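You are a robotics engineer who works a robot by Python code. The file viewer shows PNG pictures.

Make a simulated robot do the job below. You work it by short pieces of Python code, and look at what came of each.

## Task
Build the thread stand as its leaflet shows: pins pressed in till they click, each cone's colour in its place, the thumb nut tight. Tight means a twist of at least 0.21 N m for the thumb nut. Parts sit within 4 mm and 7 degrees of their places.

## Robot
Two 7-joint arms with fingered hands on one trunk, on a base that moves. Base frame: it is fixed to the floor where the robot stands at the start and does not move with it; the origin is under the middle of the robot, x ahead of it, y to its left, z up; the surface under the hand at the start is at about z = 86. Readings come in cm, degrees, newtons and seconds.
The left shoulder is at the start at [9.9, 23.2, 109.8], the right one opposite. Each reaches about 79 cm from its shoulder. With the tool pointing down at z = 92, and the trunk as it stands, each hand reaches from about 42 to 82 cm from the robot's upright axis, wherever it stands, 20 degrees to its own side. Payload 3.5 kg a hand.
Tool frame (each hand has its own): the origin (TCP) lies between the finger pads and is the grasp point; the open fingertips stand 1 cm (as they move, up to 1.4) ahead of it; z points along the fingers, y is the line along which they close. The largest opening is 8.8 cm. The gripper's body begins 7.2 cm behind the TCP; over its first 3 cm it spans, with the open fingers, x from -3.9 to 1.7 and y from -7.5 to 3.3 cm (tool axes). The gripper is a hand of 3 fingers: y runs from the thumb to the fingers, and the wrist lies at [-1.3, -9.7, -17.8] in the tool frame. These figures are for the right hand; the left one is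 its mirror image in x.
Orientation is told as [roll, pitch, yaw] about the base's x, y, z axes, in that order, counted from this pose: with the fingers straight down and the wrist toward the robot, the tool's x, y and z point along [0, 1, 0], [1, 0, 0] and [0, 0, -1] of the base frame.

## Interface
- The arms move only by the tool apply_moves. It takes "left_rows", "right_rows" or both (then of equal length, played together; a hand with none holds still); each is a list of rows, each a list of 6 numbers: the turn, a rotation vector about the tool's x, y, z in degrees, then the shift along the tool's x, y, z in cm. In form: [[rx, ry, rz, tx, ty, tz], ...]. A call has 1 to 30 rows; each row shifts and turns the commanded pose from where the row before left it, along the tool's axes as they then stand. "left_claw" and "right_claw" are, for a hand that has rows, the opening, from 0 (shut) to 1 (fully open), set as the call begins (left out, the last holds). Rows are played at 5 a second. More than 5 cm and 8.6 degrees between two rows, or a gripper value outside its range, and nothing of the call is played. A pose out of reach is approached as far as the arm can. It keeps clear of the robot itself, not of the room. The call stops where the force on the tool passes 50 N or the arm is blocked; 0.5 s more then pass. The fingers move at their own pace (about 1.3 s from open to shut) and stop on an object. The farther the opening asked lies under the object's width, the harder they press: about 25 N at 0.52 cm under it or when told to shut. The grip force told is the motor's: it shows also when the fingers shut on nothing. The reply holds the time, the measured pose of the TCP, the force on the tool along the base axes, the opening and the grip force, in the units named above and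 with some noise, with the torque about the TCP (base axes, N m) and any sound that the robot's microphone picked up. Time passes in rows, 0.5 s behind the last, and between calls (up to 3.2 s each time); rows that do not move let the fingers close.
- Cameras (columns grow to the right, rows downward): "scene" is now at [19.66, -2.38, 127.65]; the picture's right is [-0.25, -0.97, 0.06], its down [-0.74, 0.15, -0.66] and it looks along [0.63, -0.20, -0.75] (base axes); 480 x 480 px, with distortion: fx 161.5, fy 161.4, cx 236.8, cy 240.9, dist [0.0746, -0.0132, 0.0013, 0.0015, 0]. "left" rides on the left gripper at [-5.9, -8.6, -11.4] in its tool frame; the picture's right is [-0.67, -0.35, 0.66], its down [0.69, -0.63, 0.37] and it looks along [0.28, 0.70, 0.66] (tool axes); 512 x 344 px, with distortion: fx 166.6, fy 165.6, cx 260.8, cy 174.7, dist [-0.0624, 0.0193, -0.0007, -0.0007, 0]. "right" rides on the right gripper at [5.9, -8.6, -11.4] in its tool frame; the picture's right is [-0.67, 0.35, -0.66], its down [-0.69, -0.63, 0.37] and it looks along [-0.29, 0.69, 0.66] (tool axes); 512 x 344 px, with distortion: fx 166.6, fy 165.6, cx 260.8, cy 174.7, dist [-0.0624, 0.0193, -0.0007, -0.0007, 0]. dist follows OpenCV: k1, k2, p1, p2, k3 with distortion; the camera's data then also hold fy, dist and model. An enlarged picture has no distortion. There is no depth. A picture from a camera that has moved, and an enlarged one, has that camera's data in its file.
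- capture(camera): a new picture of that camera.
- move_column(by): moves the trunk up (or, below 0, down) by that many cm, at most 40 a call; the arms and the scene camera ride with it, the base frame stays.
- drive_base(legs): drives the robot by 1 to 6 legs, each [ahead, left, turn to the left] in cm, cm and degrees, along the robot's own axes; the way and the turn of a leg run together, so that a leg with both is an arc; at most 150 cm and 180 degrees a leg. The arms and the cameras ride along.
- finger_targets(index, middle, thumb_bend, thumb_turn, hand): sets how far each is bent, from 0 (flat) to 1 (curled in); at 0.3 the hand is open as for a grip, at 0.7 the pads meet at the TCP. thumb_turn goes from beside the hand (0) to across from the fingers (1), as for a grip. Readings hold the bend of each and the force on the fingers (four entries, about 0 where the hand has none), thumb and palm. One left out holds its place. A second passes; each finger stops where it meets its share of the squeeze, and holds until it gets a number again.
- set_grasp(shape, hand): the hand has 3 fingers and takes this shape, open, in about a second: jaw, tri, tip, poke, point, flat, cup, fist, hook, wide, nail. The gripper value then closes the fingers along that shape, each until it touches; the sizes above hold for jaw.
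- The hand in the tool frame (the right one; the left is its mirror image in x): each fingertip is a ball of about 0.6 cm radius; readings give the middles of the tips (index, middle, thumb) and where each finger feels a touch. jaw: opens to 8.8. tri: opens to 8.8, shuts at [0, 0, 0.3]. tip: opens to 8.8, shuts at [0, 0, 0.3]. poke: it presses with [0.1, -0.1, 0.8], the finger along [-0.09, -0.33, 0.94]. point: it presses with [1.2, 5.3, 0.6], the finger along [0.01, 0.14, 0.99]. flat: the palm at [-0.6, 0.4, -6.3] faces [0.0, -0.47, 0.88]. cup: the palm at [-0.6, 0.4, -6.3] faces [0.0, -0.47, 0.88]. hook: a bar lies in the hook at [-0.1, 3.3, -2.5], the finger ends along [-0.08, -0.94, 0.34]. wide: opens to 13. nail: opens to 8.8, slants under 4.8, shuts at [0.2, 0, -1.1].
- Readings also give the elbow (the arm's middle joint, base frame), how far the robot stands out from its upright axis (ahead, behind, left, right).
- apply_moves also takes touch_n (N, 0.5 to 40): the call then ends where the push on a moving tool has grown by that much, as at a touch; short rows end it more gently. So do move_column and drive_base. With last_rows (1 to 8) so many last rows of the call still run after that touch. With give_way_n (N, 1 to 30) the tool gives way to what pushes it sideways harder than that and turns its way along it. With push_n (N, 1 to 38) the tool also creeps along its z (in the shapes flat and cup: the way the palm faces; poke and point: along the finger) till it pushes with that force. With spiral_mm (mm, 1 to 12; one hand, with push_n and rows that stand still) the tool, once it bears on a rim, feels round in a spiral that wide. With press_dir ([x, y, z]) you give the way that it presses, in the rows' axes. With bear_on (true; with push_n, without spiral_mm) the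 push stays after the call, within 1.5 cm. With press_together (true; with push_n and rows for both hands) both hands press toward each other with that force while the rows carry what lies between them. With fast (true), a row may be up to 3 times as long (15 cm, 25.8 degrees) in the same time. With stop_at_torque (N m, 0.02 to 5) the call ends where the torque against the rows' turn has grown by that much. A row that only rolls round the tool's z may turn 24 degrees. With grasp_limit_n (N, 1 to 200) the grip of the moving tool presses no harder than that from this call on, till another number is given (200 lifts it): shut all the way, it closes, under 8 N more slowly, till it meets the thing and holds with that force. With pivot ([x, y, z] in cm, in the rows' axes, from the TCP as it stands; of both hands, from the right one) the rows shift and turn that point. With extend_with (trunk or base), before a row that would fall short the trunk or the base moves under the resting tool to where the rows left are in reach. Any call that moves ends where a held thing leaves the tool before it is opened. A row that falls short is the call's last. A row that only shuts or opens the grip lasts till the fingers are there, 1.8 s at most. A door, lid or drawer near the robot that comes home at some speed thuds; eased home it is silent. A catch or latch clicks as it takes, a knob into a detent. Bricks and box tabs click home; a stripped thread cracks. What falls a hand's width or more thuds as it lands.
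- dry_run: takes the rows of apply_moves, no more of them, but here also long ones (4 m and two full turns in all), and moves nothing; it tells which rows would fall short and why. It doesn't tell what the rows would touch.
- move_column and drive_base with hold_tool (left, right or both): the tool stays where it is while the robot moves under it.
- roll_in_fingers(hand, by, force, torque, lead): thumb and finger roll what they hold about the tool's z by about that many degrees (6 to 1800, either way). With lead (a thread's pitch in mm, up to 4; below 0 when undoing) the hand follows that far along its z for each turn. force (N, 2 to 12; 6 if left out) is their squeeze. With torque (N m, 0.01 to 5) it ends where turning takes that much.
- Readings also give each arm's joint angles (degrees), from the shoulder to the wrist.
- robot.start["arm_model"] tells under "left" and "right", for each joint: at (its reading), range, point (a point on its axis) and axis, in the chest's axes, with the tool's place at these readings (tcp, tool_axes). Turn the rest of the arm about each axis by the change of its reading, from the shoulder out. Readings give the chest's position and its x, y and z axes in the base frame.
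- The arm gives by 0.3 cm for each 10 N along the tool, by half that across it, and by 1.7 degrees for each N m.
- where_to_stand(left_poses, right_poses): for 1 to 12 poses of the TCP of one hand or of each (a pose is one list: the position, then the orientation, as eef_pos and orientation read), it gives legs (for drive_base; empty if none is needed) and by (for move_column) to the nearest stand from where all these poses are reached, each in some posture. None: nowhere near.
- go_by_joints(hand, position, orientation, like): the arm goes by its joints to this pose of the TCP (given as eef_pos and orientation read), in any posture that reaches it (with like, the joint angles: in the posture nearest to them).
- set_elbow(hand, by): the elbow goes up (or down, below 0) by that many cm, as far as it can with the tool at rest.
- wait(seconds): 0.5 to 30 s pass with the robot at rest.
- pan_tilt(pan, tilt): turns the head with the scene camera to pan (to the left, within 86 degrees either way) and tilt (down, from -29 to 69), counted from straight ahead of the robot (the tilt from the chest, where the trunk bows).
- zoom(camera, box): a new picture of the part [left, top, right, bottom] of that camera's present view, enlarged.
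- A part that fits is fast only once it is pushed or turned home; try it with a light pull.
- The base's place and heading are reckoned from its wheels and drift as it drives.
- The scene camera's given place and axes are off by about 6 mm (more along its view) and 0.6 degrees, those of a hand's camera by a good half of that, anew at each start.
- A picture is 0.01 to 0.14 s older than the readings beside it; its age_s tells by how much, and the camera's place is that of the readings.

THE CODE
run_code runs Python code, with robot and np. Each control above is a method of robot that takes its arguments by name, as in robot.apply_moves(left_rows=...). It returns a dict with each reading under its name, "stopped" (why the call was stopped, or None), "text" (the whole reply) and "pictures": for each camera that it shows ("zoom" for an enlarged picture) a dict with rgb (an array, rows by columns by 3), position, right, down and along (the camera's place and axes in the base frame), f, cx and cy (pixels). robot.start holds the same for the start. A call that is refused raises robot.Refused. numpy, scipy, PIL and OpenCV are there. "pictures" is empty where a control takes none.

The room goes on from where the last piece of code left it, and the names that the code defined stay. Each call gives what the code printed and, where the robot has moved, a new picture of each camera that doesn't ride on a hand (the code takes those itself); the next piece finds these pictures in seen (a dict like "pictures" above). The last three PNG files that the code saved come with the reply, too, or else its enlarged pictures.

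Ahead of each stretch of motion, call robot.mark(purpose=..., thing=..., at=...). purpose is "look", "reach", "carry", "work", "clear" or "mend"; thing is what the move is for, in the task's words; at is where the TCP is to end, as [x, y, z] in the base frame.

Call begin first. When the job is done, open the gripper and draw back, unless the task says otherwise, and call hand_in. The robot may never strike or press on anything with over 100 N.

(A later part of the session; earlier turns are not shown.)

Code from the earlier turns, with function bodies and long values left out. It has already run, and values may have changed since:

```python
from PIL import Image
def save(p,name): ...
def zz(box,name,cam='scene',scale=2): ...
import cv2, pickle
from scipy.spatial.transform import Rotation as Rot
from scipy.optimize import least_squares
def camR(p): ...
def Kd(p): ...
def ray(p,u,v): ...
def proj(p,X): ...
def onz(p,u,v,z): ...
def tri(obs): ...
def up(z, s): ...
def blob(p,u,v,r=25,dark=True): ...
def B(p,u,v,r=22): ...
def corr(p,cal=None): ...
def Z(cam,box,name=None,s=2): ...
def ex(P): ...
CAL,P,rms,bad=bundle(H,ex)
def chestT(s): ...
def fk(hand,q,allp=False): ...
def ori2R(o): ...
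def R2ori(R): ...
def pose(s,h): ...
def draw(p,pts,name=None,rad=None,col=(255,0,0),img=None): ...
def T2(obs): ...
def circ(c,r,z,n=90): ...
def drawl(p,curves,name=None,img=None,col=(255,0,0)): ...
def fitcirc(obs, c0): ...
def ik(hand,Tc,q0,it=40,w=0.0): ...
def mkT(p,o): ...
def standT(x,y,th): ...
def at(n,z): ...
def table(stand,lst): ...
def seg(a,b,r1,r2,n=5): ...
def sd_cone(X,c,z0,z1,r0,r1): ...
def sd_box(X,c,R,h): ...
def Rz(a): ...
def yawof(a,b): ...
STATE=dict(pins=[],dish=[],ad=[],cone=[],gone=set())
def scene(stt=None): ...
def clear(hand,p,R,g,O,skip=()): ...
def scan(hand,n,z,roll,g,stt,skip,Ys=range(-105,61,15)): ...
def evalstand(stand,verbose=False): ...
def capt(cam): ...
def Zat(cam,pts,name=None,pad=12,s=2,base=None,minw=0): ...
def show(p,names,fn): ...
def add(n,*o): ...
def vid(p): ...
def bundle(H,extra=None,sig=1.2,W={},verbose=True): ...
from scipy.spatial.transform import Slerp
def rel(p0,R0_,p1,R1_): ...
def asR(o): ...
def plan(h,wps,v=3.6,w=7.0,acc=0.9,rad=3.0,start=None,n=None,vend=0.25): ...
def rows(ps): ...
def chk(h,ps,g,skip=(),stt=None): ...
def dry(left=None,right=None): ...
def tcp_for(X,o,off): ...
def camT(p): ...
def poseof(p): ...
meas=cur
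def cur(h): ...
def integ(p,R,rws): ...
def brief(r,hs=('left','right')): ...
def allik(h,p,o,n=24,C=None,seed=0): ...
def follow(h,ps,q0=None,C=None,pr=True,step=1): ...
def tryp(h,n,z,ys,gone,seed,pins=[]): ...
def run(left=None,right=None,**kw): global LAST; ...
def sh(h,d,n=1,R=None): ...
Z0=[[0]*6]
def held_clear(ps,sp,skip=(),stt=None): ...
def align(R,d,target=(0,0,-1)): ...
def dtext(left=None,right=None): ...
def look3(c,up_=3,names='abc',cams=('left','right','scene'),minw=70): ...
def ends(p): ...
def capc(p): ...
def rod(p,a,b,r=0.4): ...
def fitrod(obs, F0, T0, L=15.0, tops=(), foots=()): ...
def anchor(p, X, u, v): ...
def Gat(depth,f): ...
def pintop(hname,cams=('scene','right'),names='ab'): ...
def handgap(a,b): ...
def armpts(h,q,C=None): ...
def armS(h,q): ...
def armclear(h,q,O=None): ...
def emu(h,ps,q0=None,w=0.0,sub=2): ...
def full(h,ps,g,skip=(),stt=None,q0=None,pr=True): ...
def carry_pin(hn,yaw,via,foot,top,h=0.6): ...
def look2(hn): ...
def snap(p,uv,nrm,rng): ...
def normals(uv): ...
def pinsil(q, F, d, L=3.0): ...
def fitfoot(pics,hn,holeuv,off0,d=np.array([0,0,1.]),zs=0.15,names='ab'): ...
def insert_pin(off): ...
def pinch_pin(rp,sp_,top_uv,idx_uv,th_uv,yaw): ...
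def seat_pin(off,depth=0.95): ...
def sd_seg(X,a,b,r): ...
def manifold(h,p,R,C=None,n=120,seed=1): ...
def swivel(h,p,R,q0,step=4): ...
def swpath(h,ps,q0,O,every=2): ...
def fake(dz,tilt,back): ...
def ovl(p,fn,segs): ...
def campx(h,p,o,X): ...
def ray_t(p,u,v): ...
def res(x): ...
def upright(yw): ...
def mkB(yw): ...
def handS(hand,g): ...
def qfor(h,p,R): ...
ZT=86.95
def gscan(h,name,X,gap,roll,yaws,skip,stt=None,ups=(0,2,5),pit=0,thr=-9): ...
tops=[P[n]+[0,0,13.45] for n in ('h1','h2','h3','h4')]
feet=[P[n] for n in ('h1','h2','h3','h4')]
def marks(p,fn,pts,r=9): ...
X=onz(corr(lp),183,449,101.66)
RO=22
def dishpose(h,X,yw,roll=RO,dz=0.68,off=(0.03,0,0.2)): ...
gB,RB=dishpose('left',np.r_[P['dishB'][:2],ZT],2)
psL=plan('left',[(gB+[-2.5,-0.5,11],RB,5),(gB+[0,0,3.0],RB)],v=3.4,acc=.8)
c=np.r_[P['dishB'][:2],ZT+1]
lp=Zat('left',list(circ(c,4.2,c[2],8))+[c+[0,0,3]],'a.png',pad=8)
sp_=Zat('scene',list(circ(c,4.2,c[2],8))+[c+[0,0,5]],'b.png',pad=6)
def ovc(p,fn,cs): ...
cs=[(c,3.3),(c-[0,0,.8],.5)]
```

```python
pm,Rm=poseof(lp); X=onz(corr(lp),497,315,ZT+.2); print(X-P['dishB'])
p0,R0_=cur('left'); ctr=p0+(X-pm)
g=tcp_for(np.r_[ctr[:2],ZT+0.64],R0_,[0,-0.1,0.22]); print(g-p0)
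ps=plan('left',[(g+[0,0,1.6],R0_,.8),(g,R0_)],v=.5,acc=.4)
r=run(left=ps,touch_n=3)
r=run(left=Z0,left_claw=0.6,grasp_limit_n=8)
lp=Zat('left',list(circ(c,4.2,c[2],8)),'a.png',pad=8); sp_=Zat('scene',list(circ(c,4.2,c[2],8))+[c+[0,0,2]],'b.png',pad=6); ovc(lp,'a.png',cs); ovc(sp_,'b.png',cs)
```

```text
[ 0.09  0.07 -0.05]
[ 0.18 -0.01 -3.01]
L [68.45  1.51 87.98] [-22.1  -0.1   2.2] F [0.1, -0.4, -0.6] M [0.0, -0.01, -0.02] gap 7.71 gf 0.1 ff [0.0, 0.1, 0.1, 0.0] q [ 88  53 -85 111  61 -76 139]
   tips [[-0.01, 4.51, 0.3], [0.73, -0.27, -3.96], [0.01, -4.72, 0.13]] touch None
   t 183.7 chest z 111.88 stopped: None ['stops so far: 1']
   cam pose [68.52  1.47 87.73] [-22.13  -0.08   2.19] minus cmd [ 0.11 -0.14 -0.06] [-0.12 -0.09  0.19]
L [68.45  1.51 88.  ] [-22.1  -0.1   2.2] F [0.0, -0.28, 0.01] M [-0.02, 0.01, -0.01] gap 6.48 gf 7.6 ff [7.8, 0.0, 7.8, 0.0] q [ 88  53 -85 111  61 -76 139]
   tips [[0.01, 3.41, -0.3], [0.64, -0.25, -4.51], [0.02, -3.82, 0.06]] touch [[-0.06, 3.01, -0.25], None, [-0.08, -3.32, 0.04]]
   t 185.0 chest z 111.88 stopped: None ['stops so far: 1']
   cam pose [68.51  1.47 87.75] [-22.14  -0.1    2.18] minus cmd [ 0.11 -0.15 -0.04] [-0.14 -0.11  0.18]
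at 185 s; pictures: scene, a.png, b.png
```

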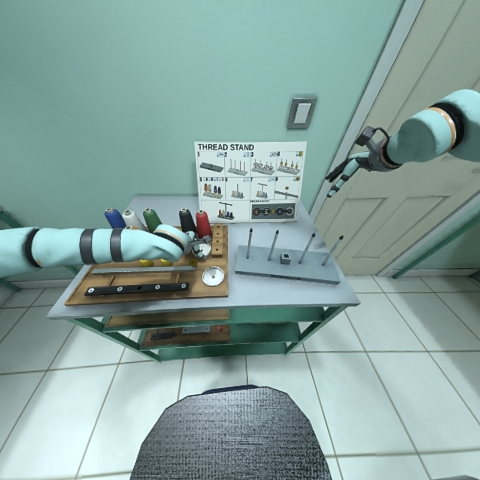

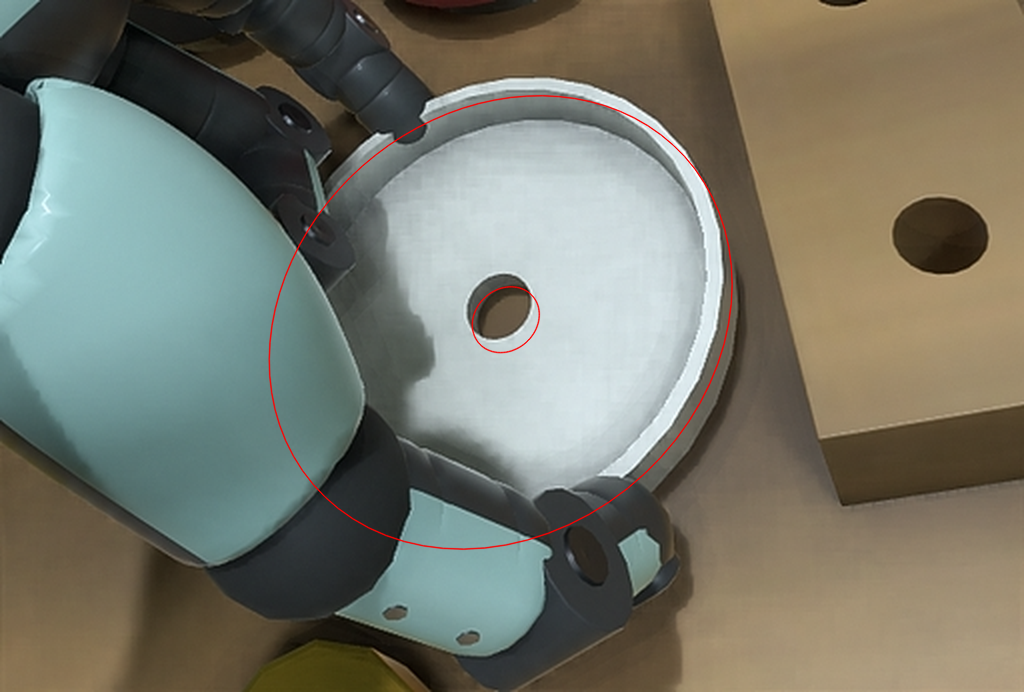

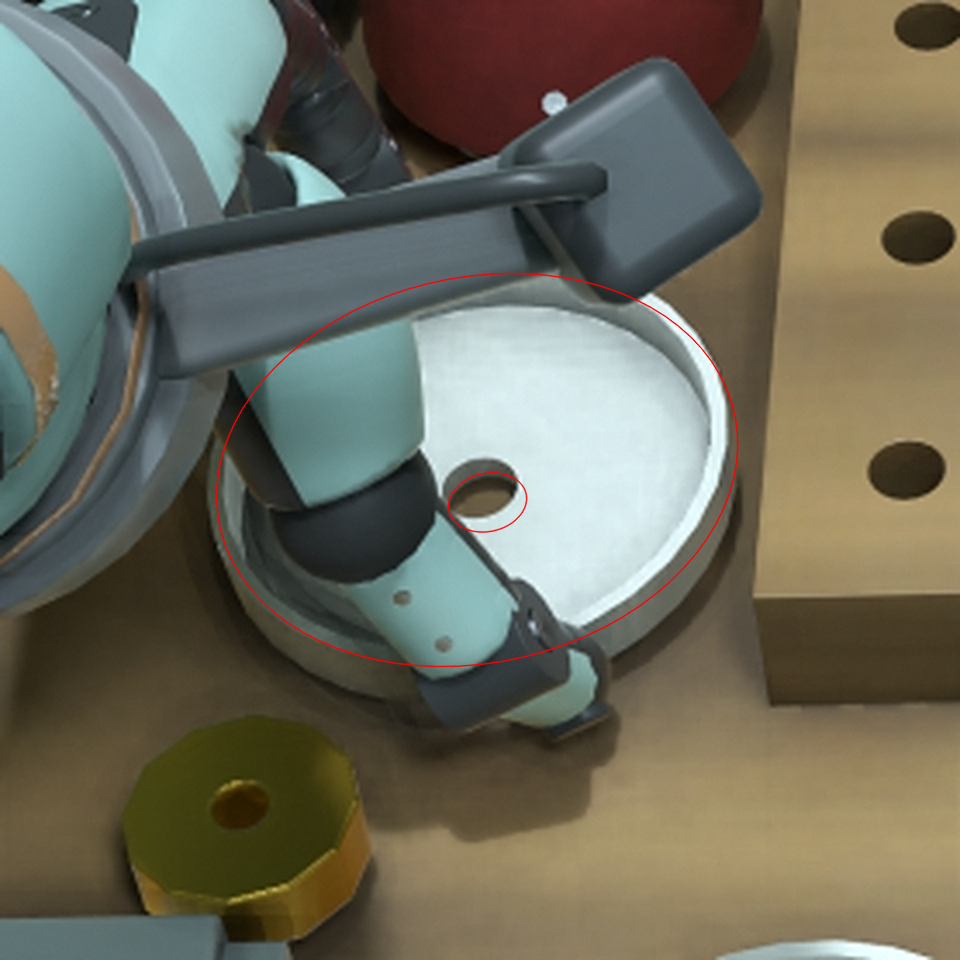

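```python
def frame(n):
    n=np.array(n,float)/np.linalg.norm(n); a=np.cross([0,1,0],n); a/=np.linalg.norm(a); return np.array([a,np.cross(n,a),n]).T
def circ3(c,n,r,h,k=72):
    t=np.linspace(0,2*np.pi,k,endpoint=False); return np.array(c)+np.c_[r*np.cos(t),r*np.sin(t),np.full(k,h)]@frame(n).T
def fitrings(pics,c0,n0,rings,rngs=(22,14,8,5,4),names='ab',prior=(1.,1.,1.,.3,.3),white=None,shifts=None):
    """rings: list of (r,h); fits centre and axis to the edges in the pictures"""
    qs=[corr(p) for p in pics]; x=np.r_[c0,n0[0]/n0[2],n0[1]/n0[2]]; x0=x.copy(); shifts=shifts or [np.zeros(2)]*len(pics)
    pr=lambda q,x,r,h,s:proj(q,circ3(x[:3],[x[3],x[4],1],r,h))+s
    for rng in rngs:
        A=[];b=[]
        for p,q,s in zip(pics,qs,shifts):
            H,W=p['rgb'].shape[:2]; gray=p['rgb'].astype(float).min(2)
            for r,h in rings:
                c=pr(q,x,r,h,s); nr=normals(c); J=np.stack([(pr(q,x+e*1e-3,r,h,s)-c)/1e-3 for e in np.eye(5)],2); sc=np.linalg.norm(J[:,:,:2],axis=(1,2))/1.4
                ok=(c[:,0]>rng+3)&(c[:,0]<W-rng-3)&(c[:,1]>rng+3)&(c[:,1]<H-rng-3)
                if ok.sum()<3: continue
                t,g=snap(p,c[ok],nr[ok],int(rng))
                for n_,J_,t_,g_,s_ in zip(nr[ok],J[ok],t,g,sc[ok]):
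                    w=min(g_/4,1)/s_/0.03; A.append(n_@J_*w); b.append(t_*w)
        for k in range(5): row=np.zeros(5); row[k]=3/prior[k]; A.append(row); b.append((x0[k]-x[k])*3/prior[k])
        A=np.array(A);b=np.array(b); x=x+least_squares(lambda d:A@d-b,np.zeros(5),jac=lambda d:A,loss='cauchy',f_scale=max(1,rng/5)).x
    n=np.array([x[3],x[4],1]); n/=np.linalg.norm(n)
    for p,q,s,nm in zip(pics,qs,shifts,names):
        im=p['rgb'].copy()
        for r,h in rings: cv2.polylines(im,[np.round(pr(q,x,r,h,s)*16).astype(np.int32)],True,(255,0,0),1,cv2.LINE_AA,4)
        Image.fromarray(im).save(nm+'.png')
    return x[:3],n
DR=[(3.3,1.0),(3.08,1.0),(3.08,.25),(.48,.25)]
cD,nD=fitrings([lp,sp_],np.r_[P['dishB'][:2]+[.08,.07],ZT+.2],[0,0,1.],DR,rngs=(12,9,6,5,4))
pm,Rm=poseof(lp); print(cD,nD,np.degrees(np.arccos(nD[2])))
for t in (r['left_touch'][0],r['left_touch'][2],r['left_fingertips'][0],r['left_fingertips'][2]): print(frame(nD).T@(pm+Rm@t-cD))
```

```text
[68.39  1.54 87.03] [-0.04  0.05  1.  ] 3.7346574362971876
[3.16 0.04 0.87]
[-3.17 -0.33  0.81]
[3.55 0.14 0.89]
[-3.67 -0.26  0.77]
at 185 s; pictures: a.png, b.png
```

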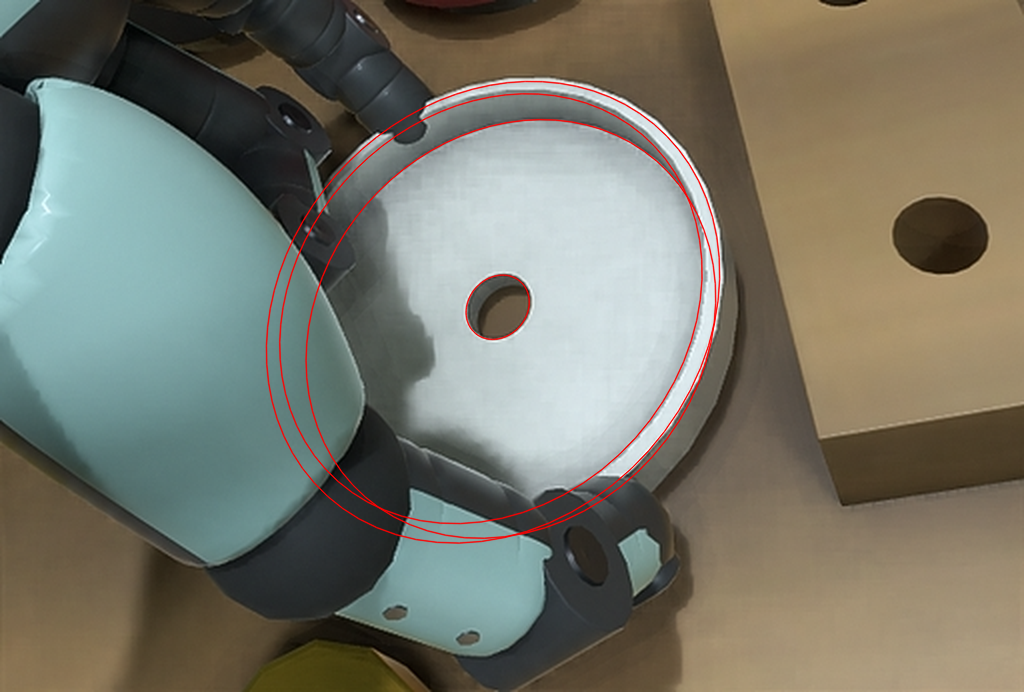

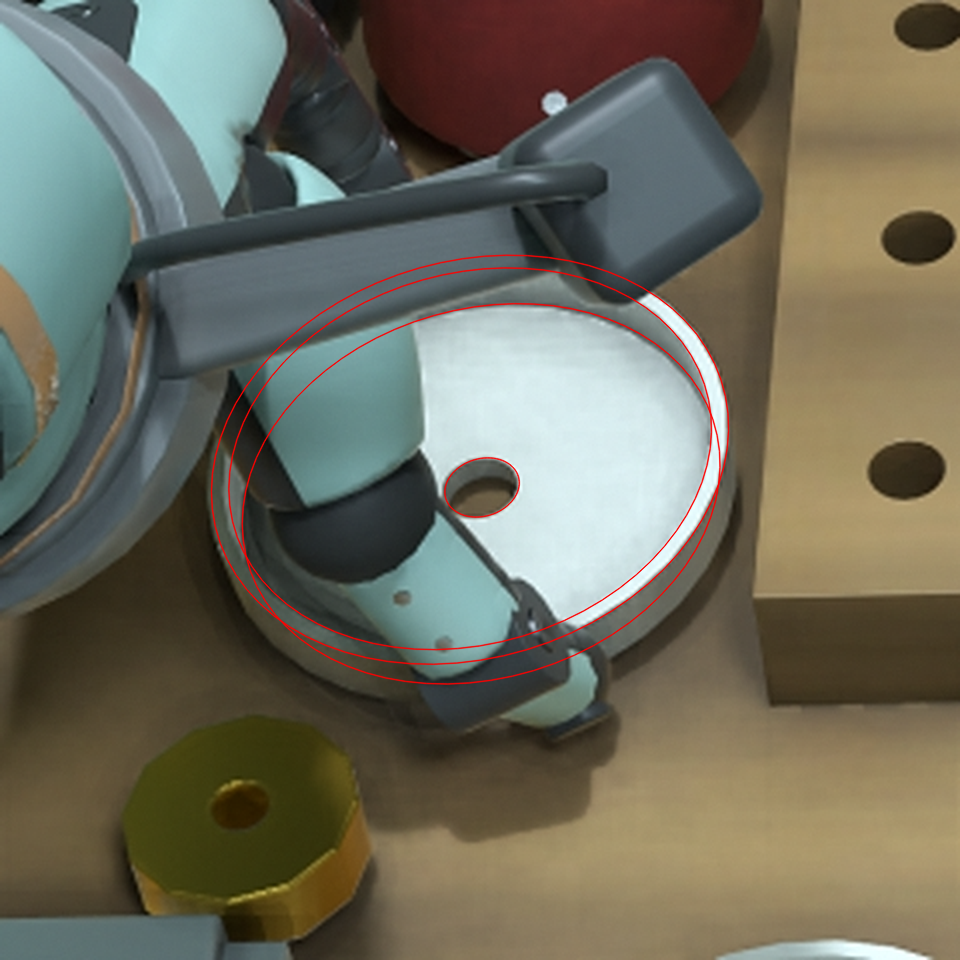

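```python
for i in '1234': P['t'+i][2]=101.72
cT=Rm.T@(cD-pm); nT=Rm.T@nD; print(cT,nT)
def dishS(cT,nT): return np.c_[np.r_[circ3(cT,nT,2.85,.5,16),circ3(cT,nT,1.2,.5,6)],np.full(22,.55)]
def carry_dish(h,hn,yw,cT,nT,via,skip,roll=RO,up=4.0,gap=1.0,v=3.6):
    s=1 if h=='right' else -1; R=ori2R([roll*s,0,yw]); hov=tcp_for(P['t'+hn[1]]+[0,0,gap],R,cT); p0,R0_=cur(h)
    ps=plan(h,[(p0+[0,0,up],R0_,2.5)]+[(np.array(x,float),R if k==len(via)-1 else Slerp([0,1],Rot.from_matrix([R0_,R]))(.5).as_matrix(),8) for k,x in enumerate(via)]+[(hov+[0,0,1.6],R,1.5),(hov,R)],v=v,acc=.7)
    bot=tcp_for(P[hn],R,cT)
    full(h,ps,6.5,skip=skip); print([x[:2] for x in held_clear(ps,dishS(cT,nT),skip=skip+('tray',))][::1]); 
    pd=[(hov+(bot-hov)*t,R) for t in np.linspace(0,1,8)]; print('down',[clear(h,p,R_,6.5,scene(),skip)[:2] for p,R_ in pd],'open',clear(h,bot,R,7.6,scene(),skip))
    print(robot.dry_run(**{h+'_rows':rows(ps+[(bot,R)])})['text'][:200].split('\n')[0])
    return ps,hov,R
ps,hov,Rp=carry_dish('left','h3',-32,cT,nT,[[61,-3,105]],('dishB',))
```

```text
[ 0.34 -0.12  0.64] [-0.32 -0.03 -0.95]
left rows 20 hand ((1.3, 'ad2', 20), 0) arm ((7.9, 'ad3'), 0) joint margin (28, 4, 6) ikerr 0.0 end q [117  13 -78  77  90 -69 109]
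[(0.6, 'block'), (0.6, 'block'), (0.9, 'block'), (2.4, 'ad2'), (3.7, 'red'), (4.7, 'red'), (5.8, 'red'), (7.2, 'red'), (7.0, 'pin@h1'), (5.2, 'pin@h1'), (3.3, 'pin@h1'), (2.3, 'pin@h1'), (2.2, 'pin@h1'), (2.4, 'pin@h1'), (2.2, 'pin@h2'), (2.1, 'pin@h2'), (2.5, 'pin@h3'), (2.4, 'pin@h3'), (2.1, 'pin@h3'), (1.3, 'pin@h3'), (0.8, 'pin@h3')]
down [(2.9, 'pin@h3'), (1.3, 'pin@h3'), (0.7, 'pin@h3'), (0.7, 'pin@h3'), (0.7, 'pin@h3'), (0.7, 'pin@h3'), (0.6, 'pin@h3'), (0.6, 'pin@h3')] open (0.6, 'pin@h3', 14)
every row is in reach
at 185 s; pictures: scene
```

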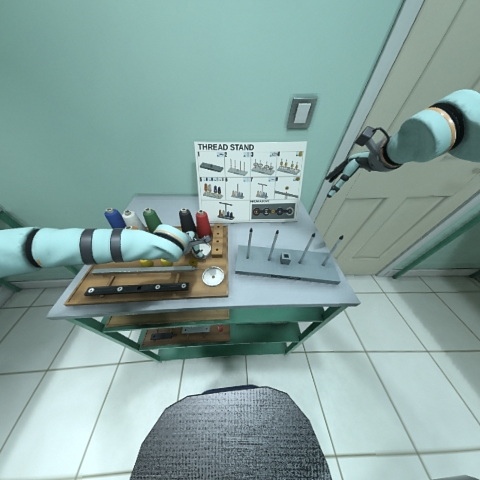

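```python
print(handgap(ps,[cur('right')])[-6:])
robot.mark(purpose='carry',thing='dish',at=list(tcp_for(P['h3'],Rp,cT)))
r=run(left=ps)
def lookdish(h,hn):
    pm,Rm=meas(h); c=pm+Rm@cT
    a=Zat(h,list(circ(c,3.6,c[2]+1,8))+[P[hn]],'a.png',pad=6); b=Zat('scene',list(circ(c,3.6,c[2]+1,8))+[P[hn]],'b.png',pad=4)
    cD,nD=fitrings([a],c,Rm@nT,DR,rngs=(14,9,6,5,4),prior=(1,1,.3,.3,.3),names='a')
    for p,fn in ((a,'a.png'),(b,'b.png')):
        im=p['rgb'].copy()
        for r_,h_ in DR: cv2.polylines(im,[np.round(proj(corr(p),circ3(cD,nD,r_,h_))*16).astype(np.int32)],True,(255,0,0),1,cv2.LINE_AA,4)
        for cc in (circ(P[hn],.465,P[hn][2]),np.linspace(P[hn],P['t'+hn[1]],5),circ(P['t'+hn[1]],.15,P['t'+hn[1]][2])): cv2.polylines(im,[np.round(proj(corr(p),cc)*16).astype(np.int32)],False,(0,255,0),1,cv2.LINE_AA,4)
        Image.fromarray(im).save(fn)
    print('dish',cD,nD,'minus top',cD-P['t'+hn[1]]); return a,b,cD,nD
la,sa,cD,nD=lookdish('left','h3')
```

```text
[10, 8, 7, 6, 6, 6]
L [ 51.47 -27.76 103.65] [-22.    0.1 -32. ] F [0.1, -0.5, -0.5] M [-0.04, 0.0, 0.02] gap 6.42 gf 7.9 ff [6.7, 0.0, 6.7, 0.0] q [116  12 -77  77  90 -70 109]
   tips [[0.02, 3.44, -0.32], [0.73, -0.2, -4.99], [-0.12, -3.81, -0.02]] touch [[0.09, 3.12, -0.35], None, [-0.07, -3.38, 0.05]]
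   t 189.4 chest z 111.86 stopped: None ['stops so far: 1']
   cam pose [ 51.58 -27.77 103.57] [-21.92   0.2  -31.89] minus cmd [-0.05 -0.15  0.13] [0.18 0.13 0.11]
dish [ 51.4  -27.61 103.  ] [0.03 0.06 1.  ] minus top [-0.18 -0.11  1.28]
at 189 s; pictures: scene, a.png, b.png
```

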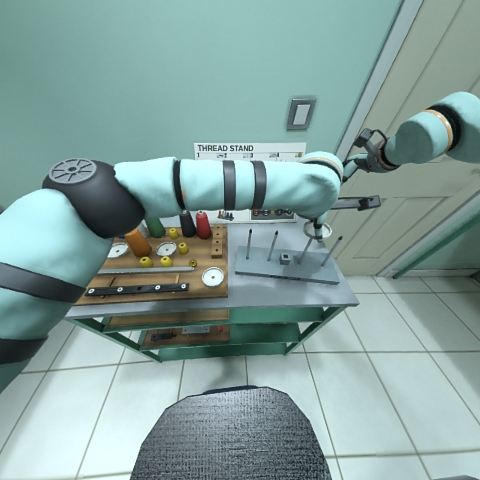

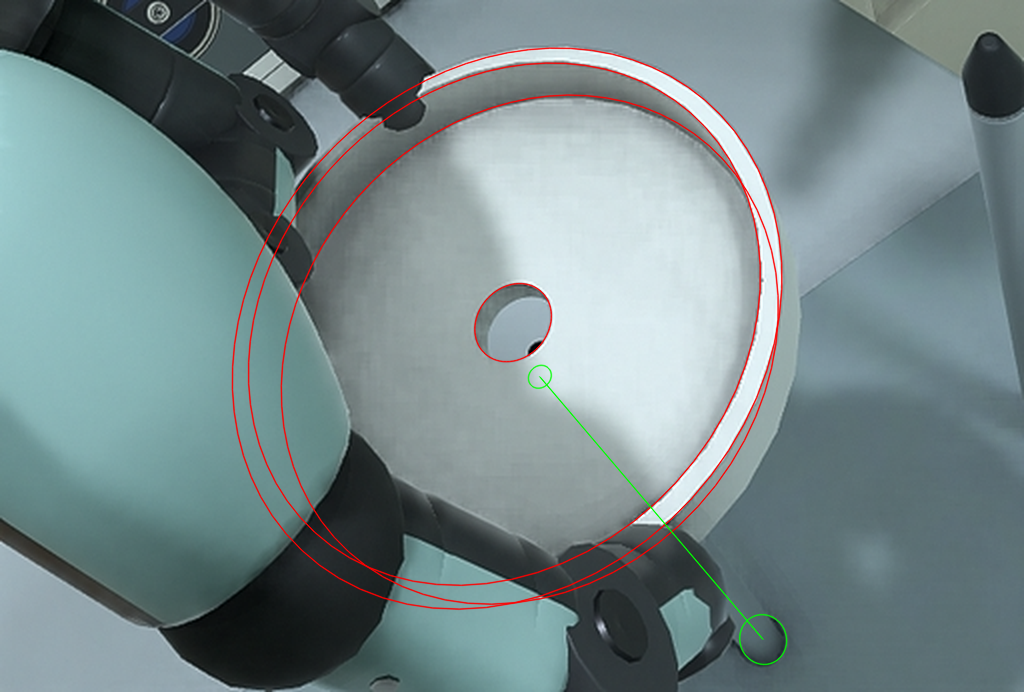

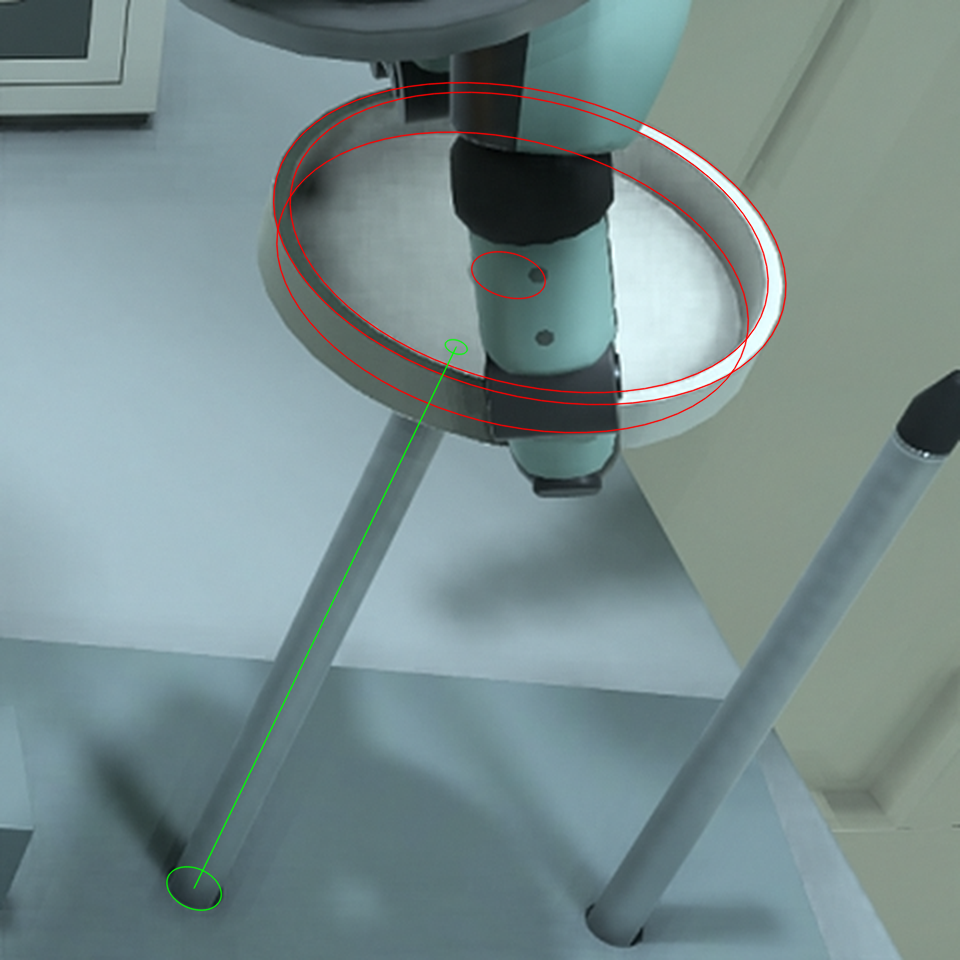

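```python
for z in (101.6,101.72,101.87): 
    X=onz(corr(la),540,353,z); print(z,X,cD-X)
print(T2([(la,988,43),(lp0:=None) or (sa,958,376)]))
ra=Zat('right',[P['t3'],P['t3']+[0,0,3],P['t4'],P['t2']],'a.png',pad=20); marks(ra,'a.png',[P['t2'],P['t3'],P['t4'],cD])
```

```text
101.6 [ 51.81 -27.79 101.6 ] [-0.41  0.18  1.4 ]
101.72 [ 51.74 -27.76 101.72] [-0.34  0.15  1.28]
101.87 [ 51.65 -27.73 101.87] [-0.26  0.12  1.13]
(array([ 48.7 , -34.04, 101.66]), [0.03, 0.03])
[-100.  753.] [548. 842.] [940. 890.] [537. 883.]
at 189 s; pictures: a.png
```

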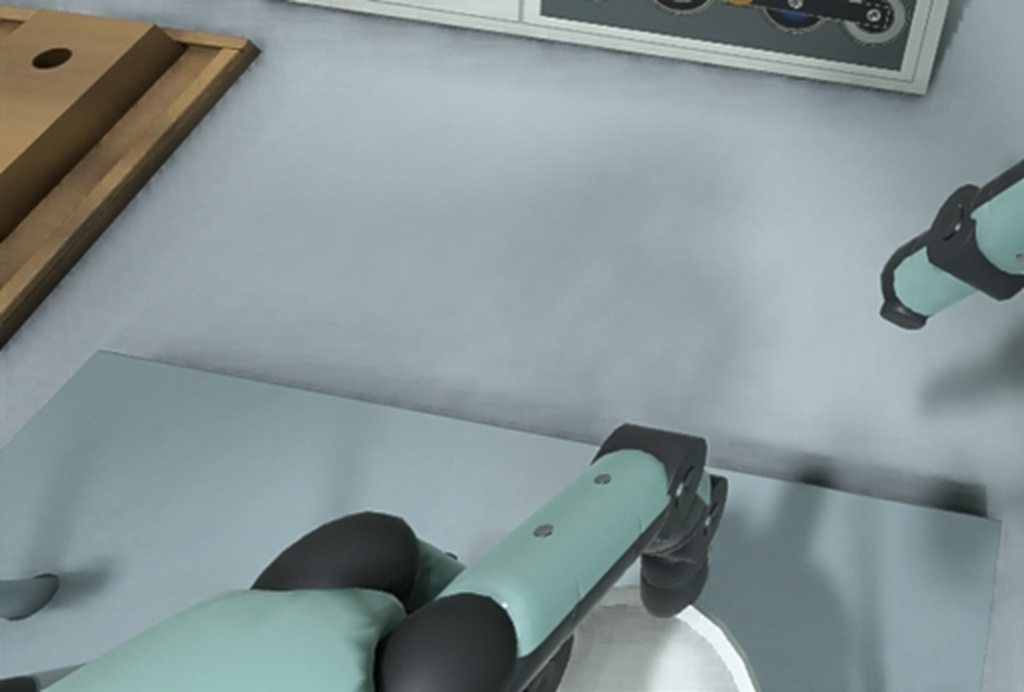

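```python
P['t4']=np.array([48.68,-34.03,101.66]); P['t3']=np.array([51.76,-27.74,101.66]); P['t2']=np.array([56.08,-19.12,101.66]); P['t1']=np.array([59.1,-12.5,101.66])
p0,R0_=cur('left'); a=p0+[0.33,-0.14,-0.5]
r=run(left=rows([(p0,R0_),(a,R0_)])+sh('left',[0,0,-1.5],4),touch_n=2.5)
la,sa,cD,nD=lookdish('left','h3')
```

```text
L [ 51.92 -27.78 101.57] [-21.9  -0.3 -32. ] F [0.0, -0.1, 1.0] M [-0.01, 0.02, -0.02] gap 6.42 gf 8.3 ff [6.8, 0.1, 6.7, 0.1] q [114  12 -78  77  87 -69 109]
   tips [[0.02, 3.44, -0.32], [0.73, -0.2, -4.99], [-0.12, -3.81, -0.02]] touch [[0.04, 3.14, -0.26], None, [-0.12, -3.45, -0.03]]
   t 190.9 chest z 111.86 stopped: None ['stops so far: 1']
   cam pose [ 51.84 -27.65 101.5 ] [-21.86  -0.17 -31.92] minus cmd [-0.12  0.12  0.06] [ 0.03 -0.22  0.08]
dish [ 51.66 -27.51 100.92] [0.03 0.08 1.  ] minus top [-0.1   0.23 -0.74]
at 191 s; pictures: scene, a.png, b.png
```

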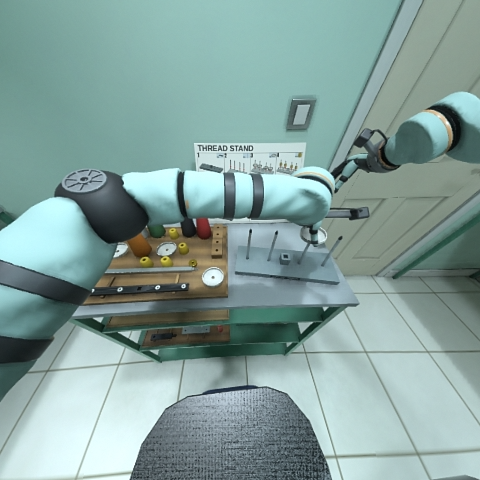

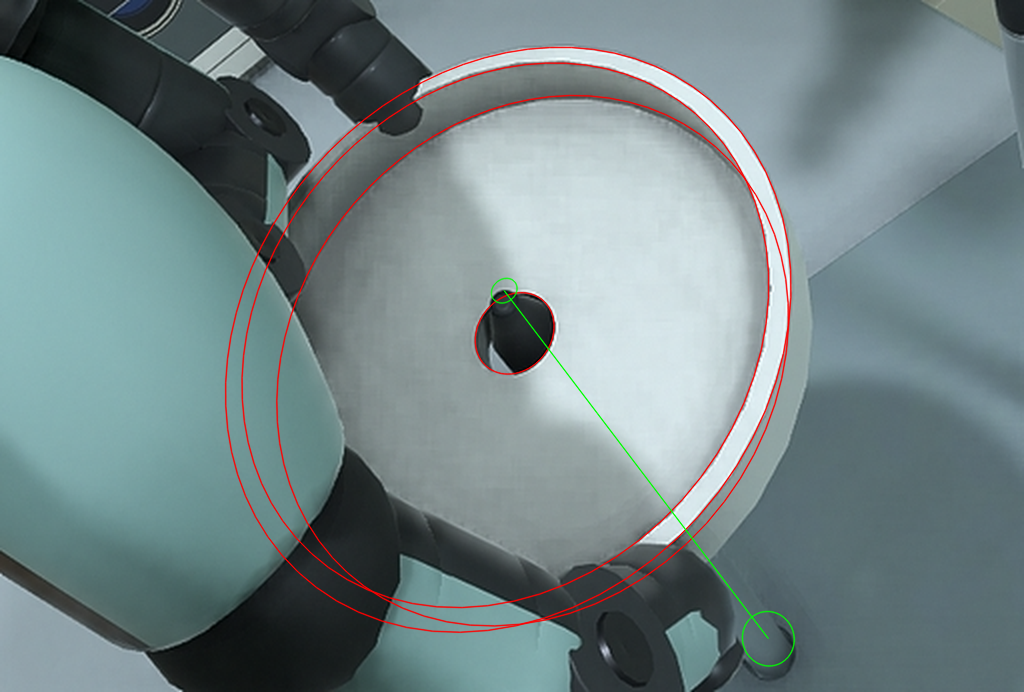

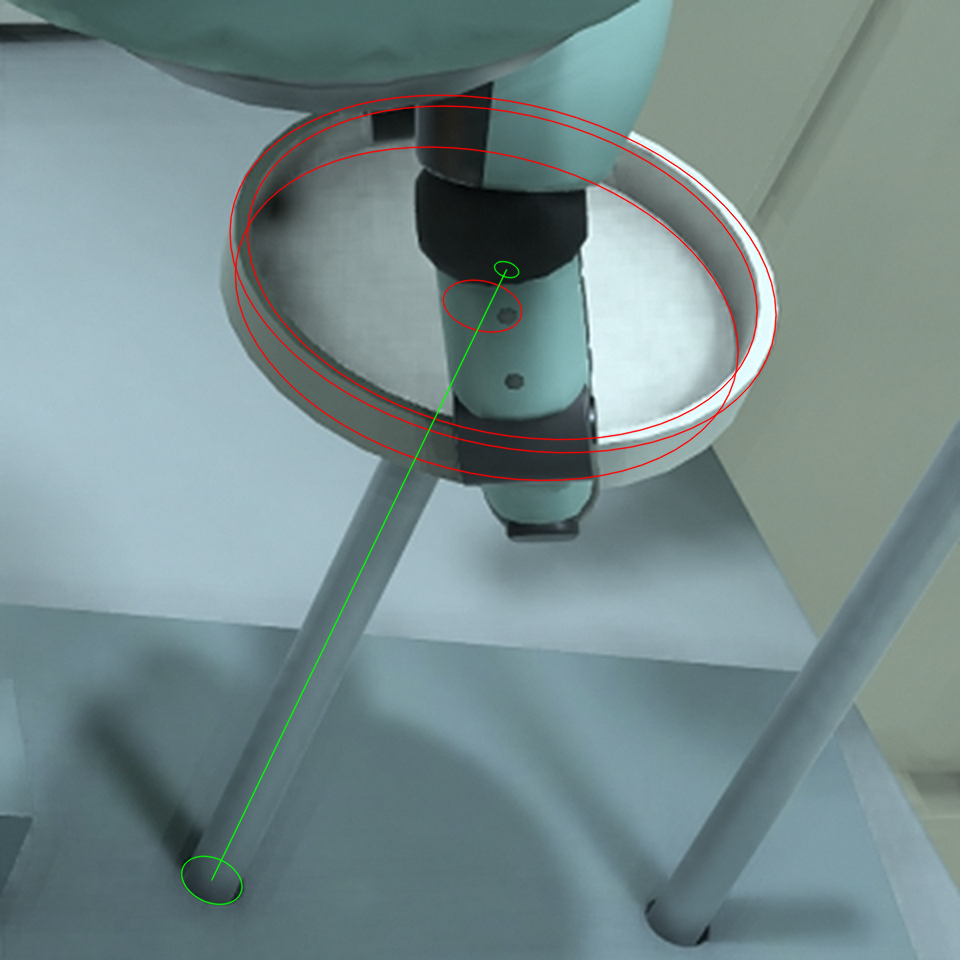

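```python
p0,R0_=cur('left'); dz=cD[2]-0.05-P['h3'][2]
a=p0+[-0.04,-0.09,-0.6]; b=p0+[-0.1,-0.14,-dz]
r=run(left=plan('left',[(a,R0_,.2),(b,R0_)],v=.5,acc=.5,vend=.3),touch_n=3.5)
la,sa,cD,nD=lookdish('left','h3')
```

```text
L [ 51.87 -27.95  89.1 ] [-22.   -0.2 -32. ] F [-0.5, -0.1, 2.5] M [0.04, 0.05, 0.02] gap 6.41 gf 7.7 ff [6.6, 0.1, 6.1, 0.0] q [103   6 -86  75  70 -60 114]
   tips [[0.02, 3.44, -0.32], [0.73, -0.2, -4.99], [-0.12, -3.81, -0.02]] touch [[0.04, 3.03, -0.34], None, [-0.06, -3.44, 0.03]]
   t 196.5 chest z 111.72 stopped: None ['stops so far: 1']
   cam pose [ 52.04 -27.87  88.93] [-21.93  -0.13 -31.91] minus cmd [0.18 0.03 0.14] [-0.01 -0.15  0.09]
dish [ 51.84 -27.68  88.43] [0.01 0.01 1.  ] minus top [  0.08   0.06 -13.23]
at 196 s; pictures: scene, a.png, b.png
```

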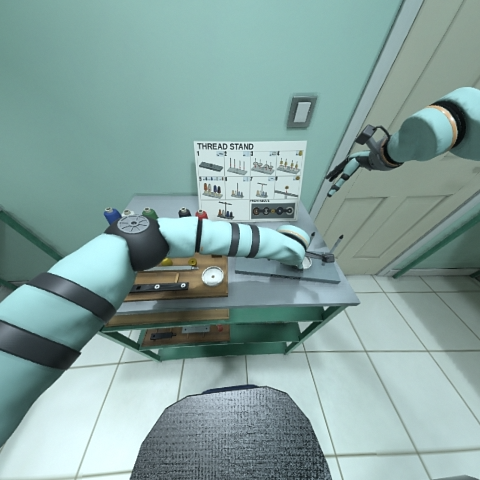

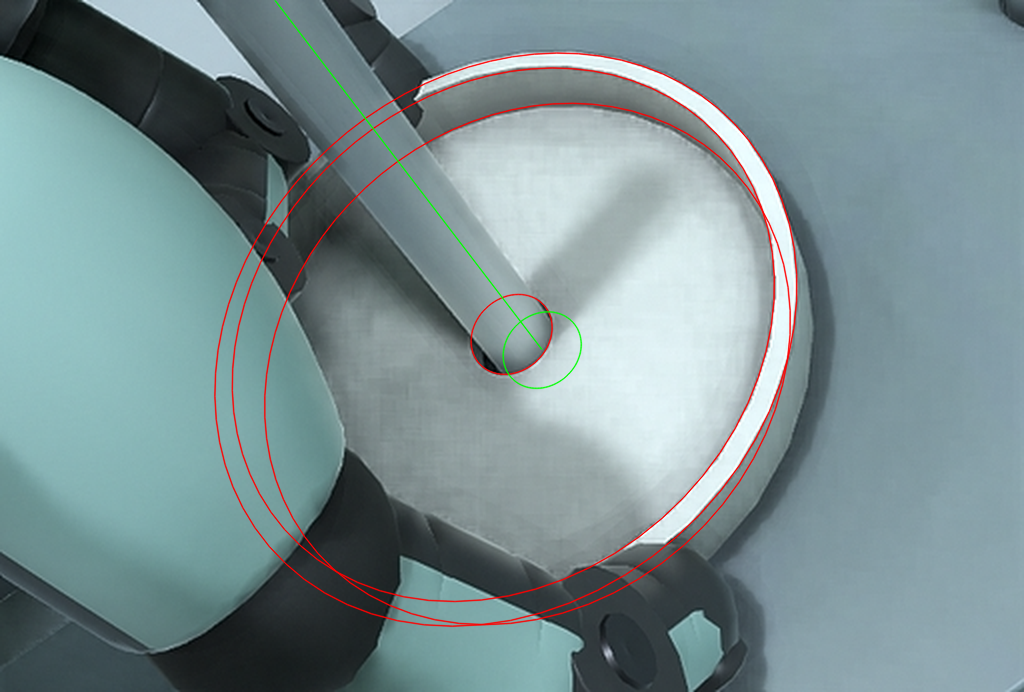

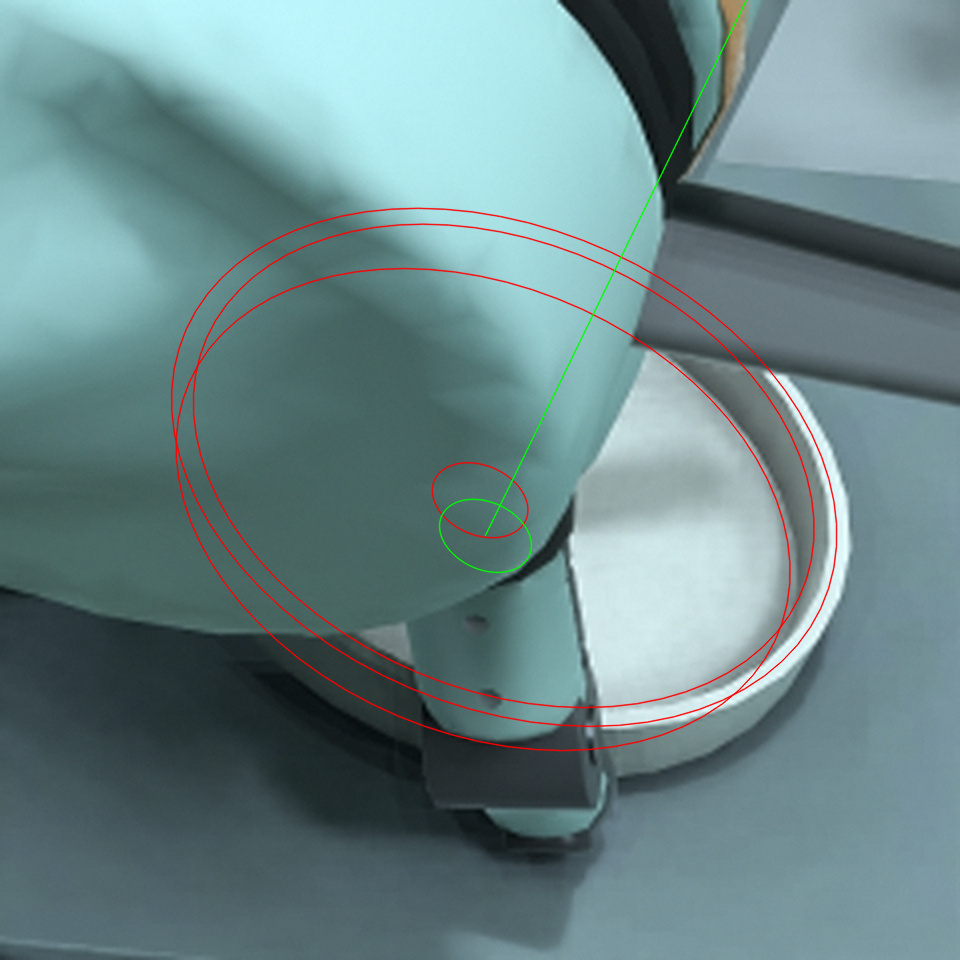

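```python
STATE['gone'].add('dishB'); STATE['dish']=['h3']
def delay(ps,n): return [ps[0]]*n+ps
p0,R0_=cur('left')
gD,RD=dishpose('left',np.r_[P['dishD'][:2],ZT],26); gA,RA=dishpose('right',np.r_[P['dishA'][:2],ZT],-36)
psL=plan('left',[(p0+[0,0,16.5],R0_,2.0),([68,14,107],[-22,0,10],12),(gD+[-0.6,0.6,14],RD,4),(gD+[0,0,3],RD)],v=4.6,acc=1.3)
psR=plan('right',[([56,-8,108],[22,0,-38],6),(gA+[0,0,10],RA,4),(gA+[0,0,3],RA)],v=4.0,acc=1.0)
print(len(psL),len(psR))
psL2=delay(psL,1); psR2=delay(psR,len(psL2)-len(psR))
full('left',psL2+[(gD,RD)],7.7,skip=('dishD','dish@h3')); print([clear('left',p,R,7.7,scene(),('dish@h3',))[0] for p,R in psL2])
full('right',psR2+[(gA,RA)],7.9,skip=('dishA',)); print(handgap(psL2,psR2))
if len(psL2)<=31: print(dtext(left=psL2,right=psR2))
```

```text
29 17
left rows 30 hand ((0.7, 'pin@h3', 14), 0) arm ((2.2, 'pin@h2'), 0) joint margin (21, 4, 18) ikerr 0.0 end q [ 84  85 -92 107  60 -55 130]
[0.7, 0.7, 0.7, 0.7, 0.7, 0.7, 2.6, 4.1, 4.7, 5.6, 4.5, 4.7, 4.1, 5.0, 7.8, 10.4, 10.5, 11.0, 11.3, 10.4, 7.7, 6.0, 5.6, 5.5, 5.2, 4.4, 3.5, 2.9, 2.6, 2.3]
right rows 30 hand ((2.0, 'rimR', 1), 30) arm ((9.0, 'rimR'), 30) joint margin (9, 5, 30) ikerr 0.0 end q [ 119   28 -112  120 -155   82  -42]
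[14, 14, 13, 11, 9, 7, 6, 6, 7, 9, 11, 13, 16, 18, 20, 21, 21, 20, 20, 19, 19, 20, 20, 21, 22, 22, 22, 22, 22, 22]
every row is in reach
at 196 s; pictures: scene
```

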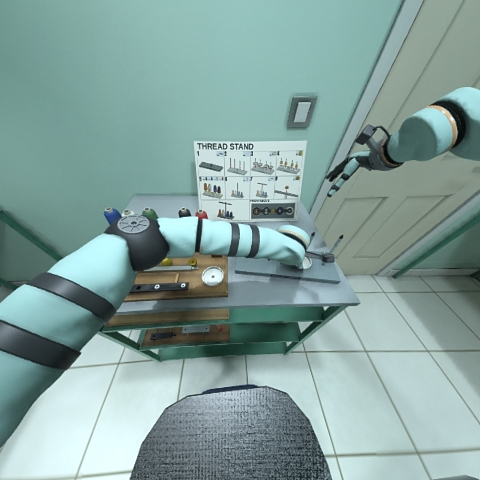

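```python
c88=clear('left',p0,R0_,8.8,scene(),('dish@h3','pin@h3')); print(c88)
if c88[0]>0.3:
    robot.mark(purpose='clear',thing='dish',at=list(p0+[0,0,16]))
    try:
        r=robot.set_grasp(shape='tip',hand='both')
    except Exception as e:
        print('refused',e)
        r=robot.set_grasp(shape='tip',hand='left'); r=robot.set_grasp(shape='tip',hand='right')
    LAST=r; brief(r,['left','right'])
    psR2=delay(psR,len(psL)-len(psR))
    if min(handgap(psL,psR2))>4 and not r['stopped']:
        robot.mark(purpose='reach',thing='dishes',at=list(gD))
        r=run(left=psL,right=psR2,left_claw=0.9,right_claw=0.9)
        def seedish(h,n,fn):
            c=np.r_[P[n][:2],ZT]; a=Zat(h,list(circ(c,3.8,ZT+1,8)),fn+'.png',pad=8)
            cD,nD=fitrings([a],c,[0,0,1.],DR,rngs=(16,10,6,5,4),prior=(1,1,.02,.01,.01),names=fn); pm,Rm=poseof(a); print(n,cD-c,nD); return cD-pm
        dL_=seedish('left','dishD','a'); dR_=seedish('right','dishA','b')
```

```text
(1.2, 'socket', 13)
refused no such shape or hand
L [ 51.96 -27.95  89.04] [-21.8  -0.3 -32. ] F [-0.8, 0.1, 0.5] M [0.01, 0.0, 0.01] gap 7.54 gf 0.0 ff [0.0, 0.1, 0.3, 0.1] q [103   6 -87  75  70 -60 114]
   tips [[-0.13, 4.91, 0.16], [0.71, -0.33, -3.92], [-0.06, -5.03, 0.12]] touch None
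R [ 61.22 -37.02 108.92] [ 25.    0.  -39.6] F [0.1, 0.8, -0.1] M [-0.01, -0.02, 0.01] gap 8.77 gf 0.0 ff [0.0, 0.0, 0.0, 0.0] q [ 127   90 -110  102 -106   56 -120]
   tips [[0.1, 4.85, 0.14], [-0.89, -0.31, -3.76], [0.0, -5.01, 0.13]] touch None
   t 198.3 chest z 111.71 stopped: None ['stops so far: 1']
L [77.9  28.67 90.92] [-22.   -0.1  25.9] F [0.2, 0.4, -0.3] M [0.03, -0.03, 0.0] gap 7.78 gf 0.1 ff [0.0, 0.0, 0.0, 0.0] q [ 87  88 -91 109  65 -58 127]
   tips [[-0.1, 4.6, 0.27], [0.71, -0.33, -3.92], [0.0, -4.59, 0.26]] touch None
R [56.43  0.21 90.72] [ 21.8  -0.1 -36.1] F [-0.5, 0.6, 0.4] M [-0.03, -0.01, -0.02] gap 7.82 gf 0.1 ff [0.1, 0.0, 0.1, 0.0] q [ 122   31 -110  122 -152   82  -44]
   tips [[-0.03, 4.59, 0.3], [-0.76, -0.27, -4.03], [-0.01, -4.72, 0.21]] touch None
   t 205.2 chest z 111.76 stopped: None ['stops so far: 1']
   cam pose [78.13 28.67 90.76] [-22.06  -0.06  25.97] minus cmd [ 0.22  0.04 -0.05] [-0.03 -0.08 -0.03]
   cam pose [56.37  0.13 90.71] [ 21.87   0.03 -36.1 ] minus cmd [-0.07 -0.1  -0.09] [-0.09  0.1  -0.1 ]
dishD [ 0.17 -0.04  0.  ] [0.01 0.   1.  ]
dishA [-0.01 -0.11 -0.  ] [ 0.   -0.02  1.  ]
at 205 s; pictures: scene, a.png, b.png
```

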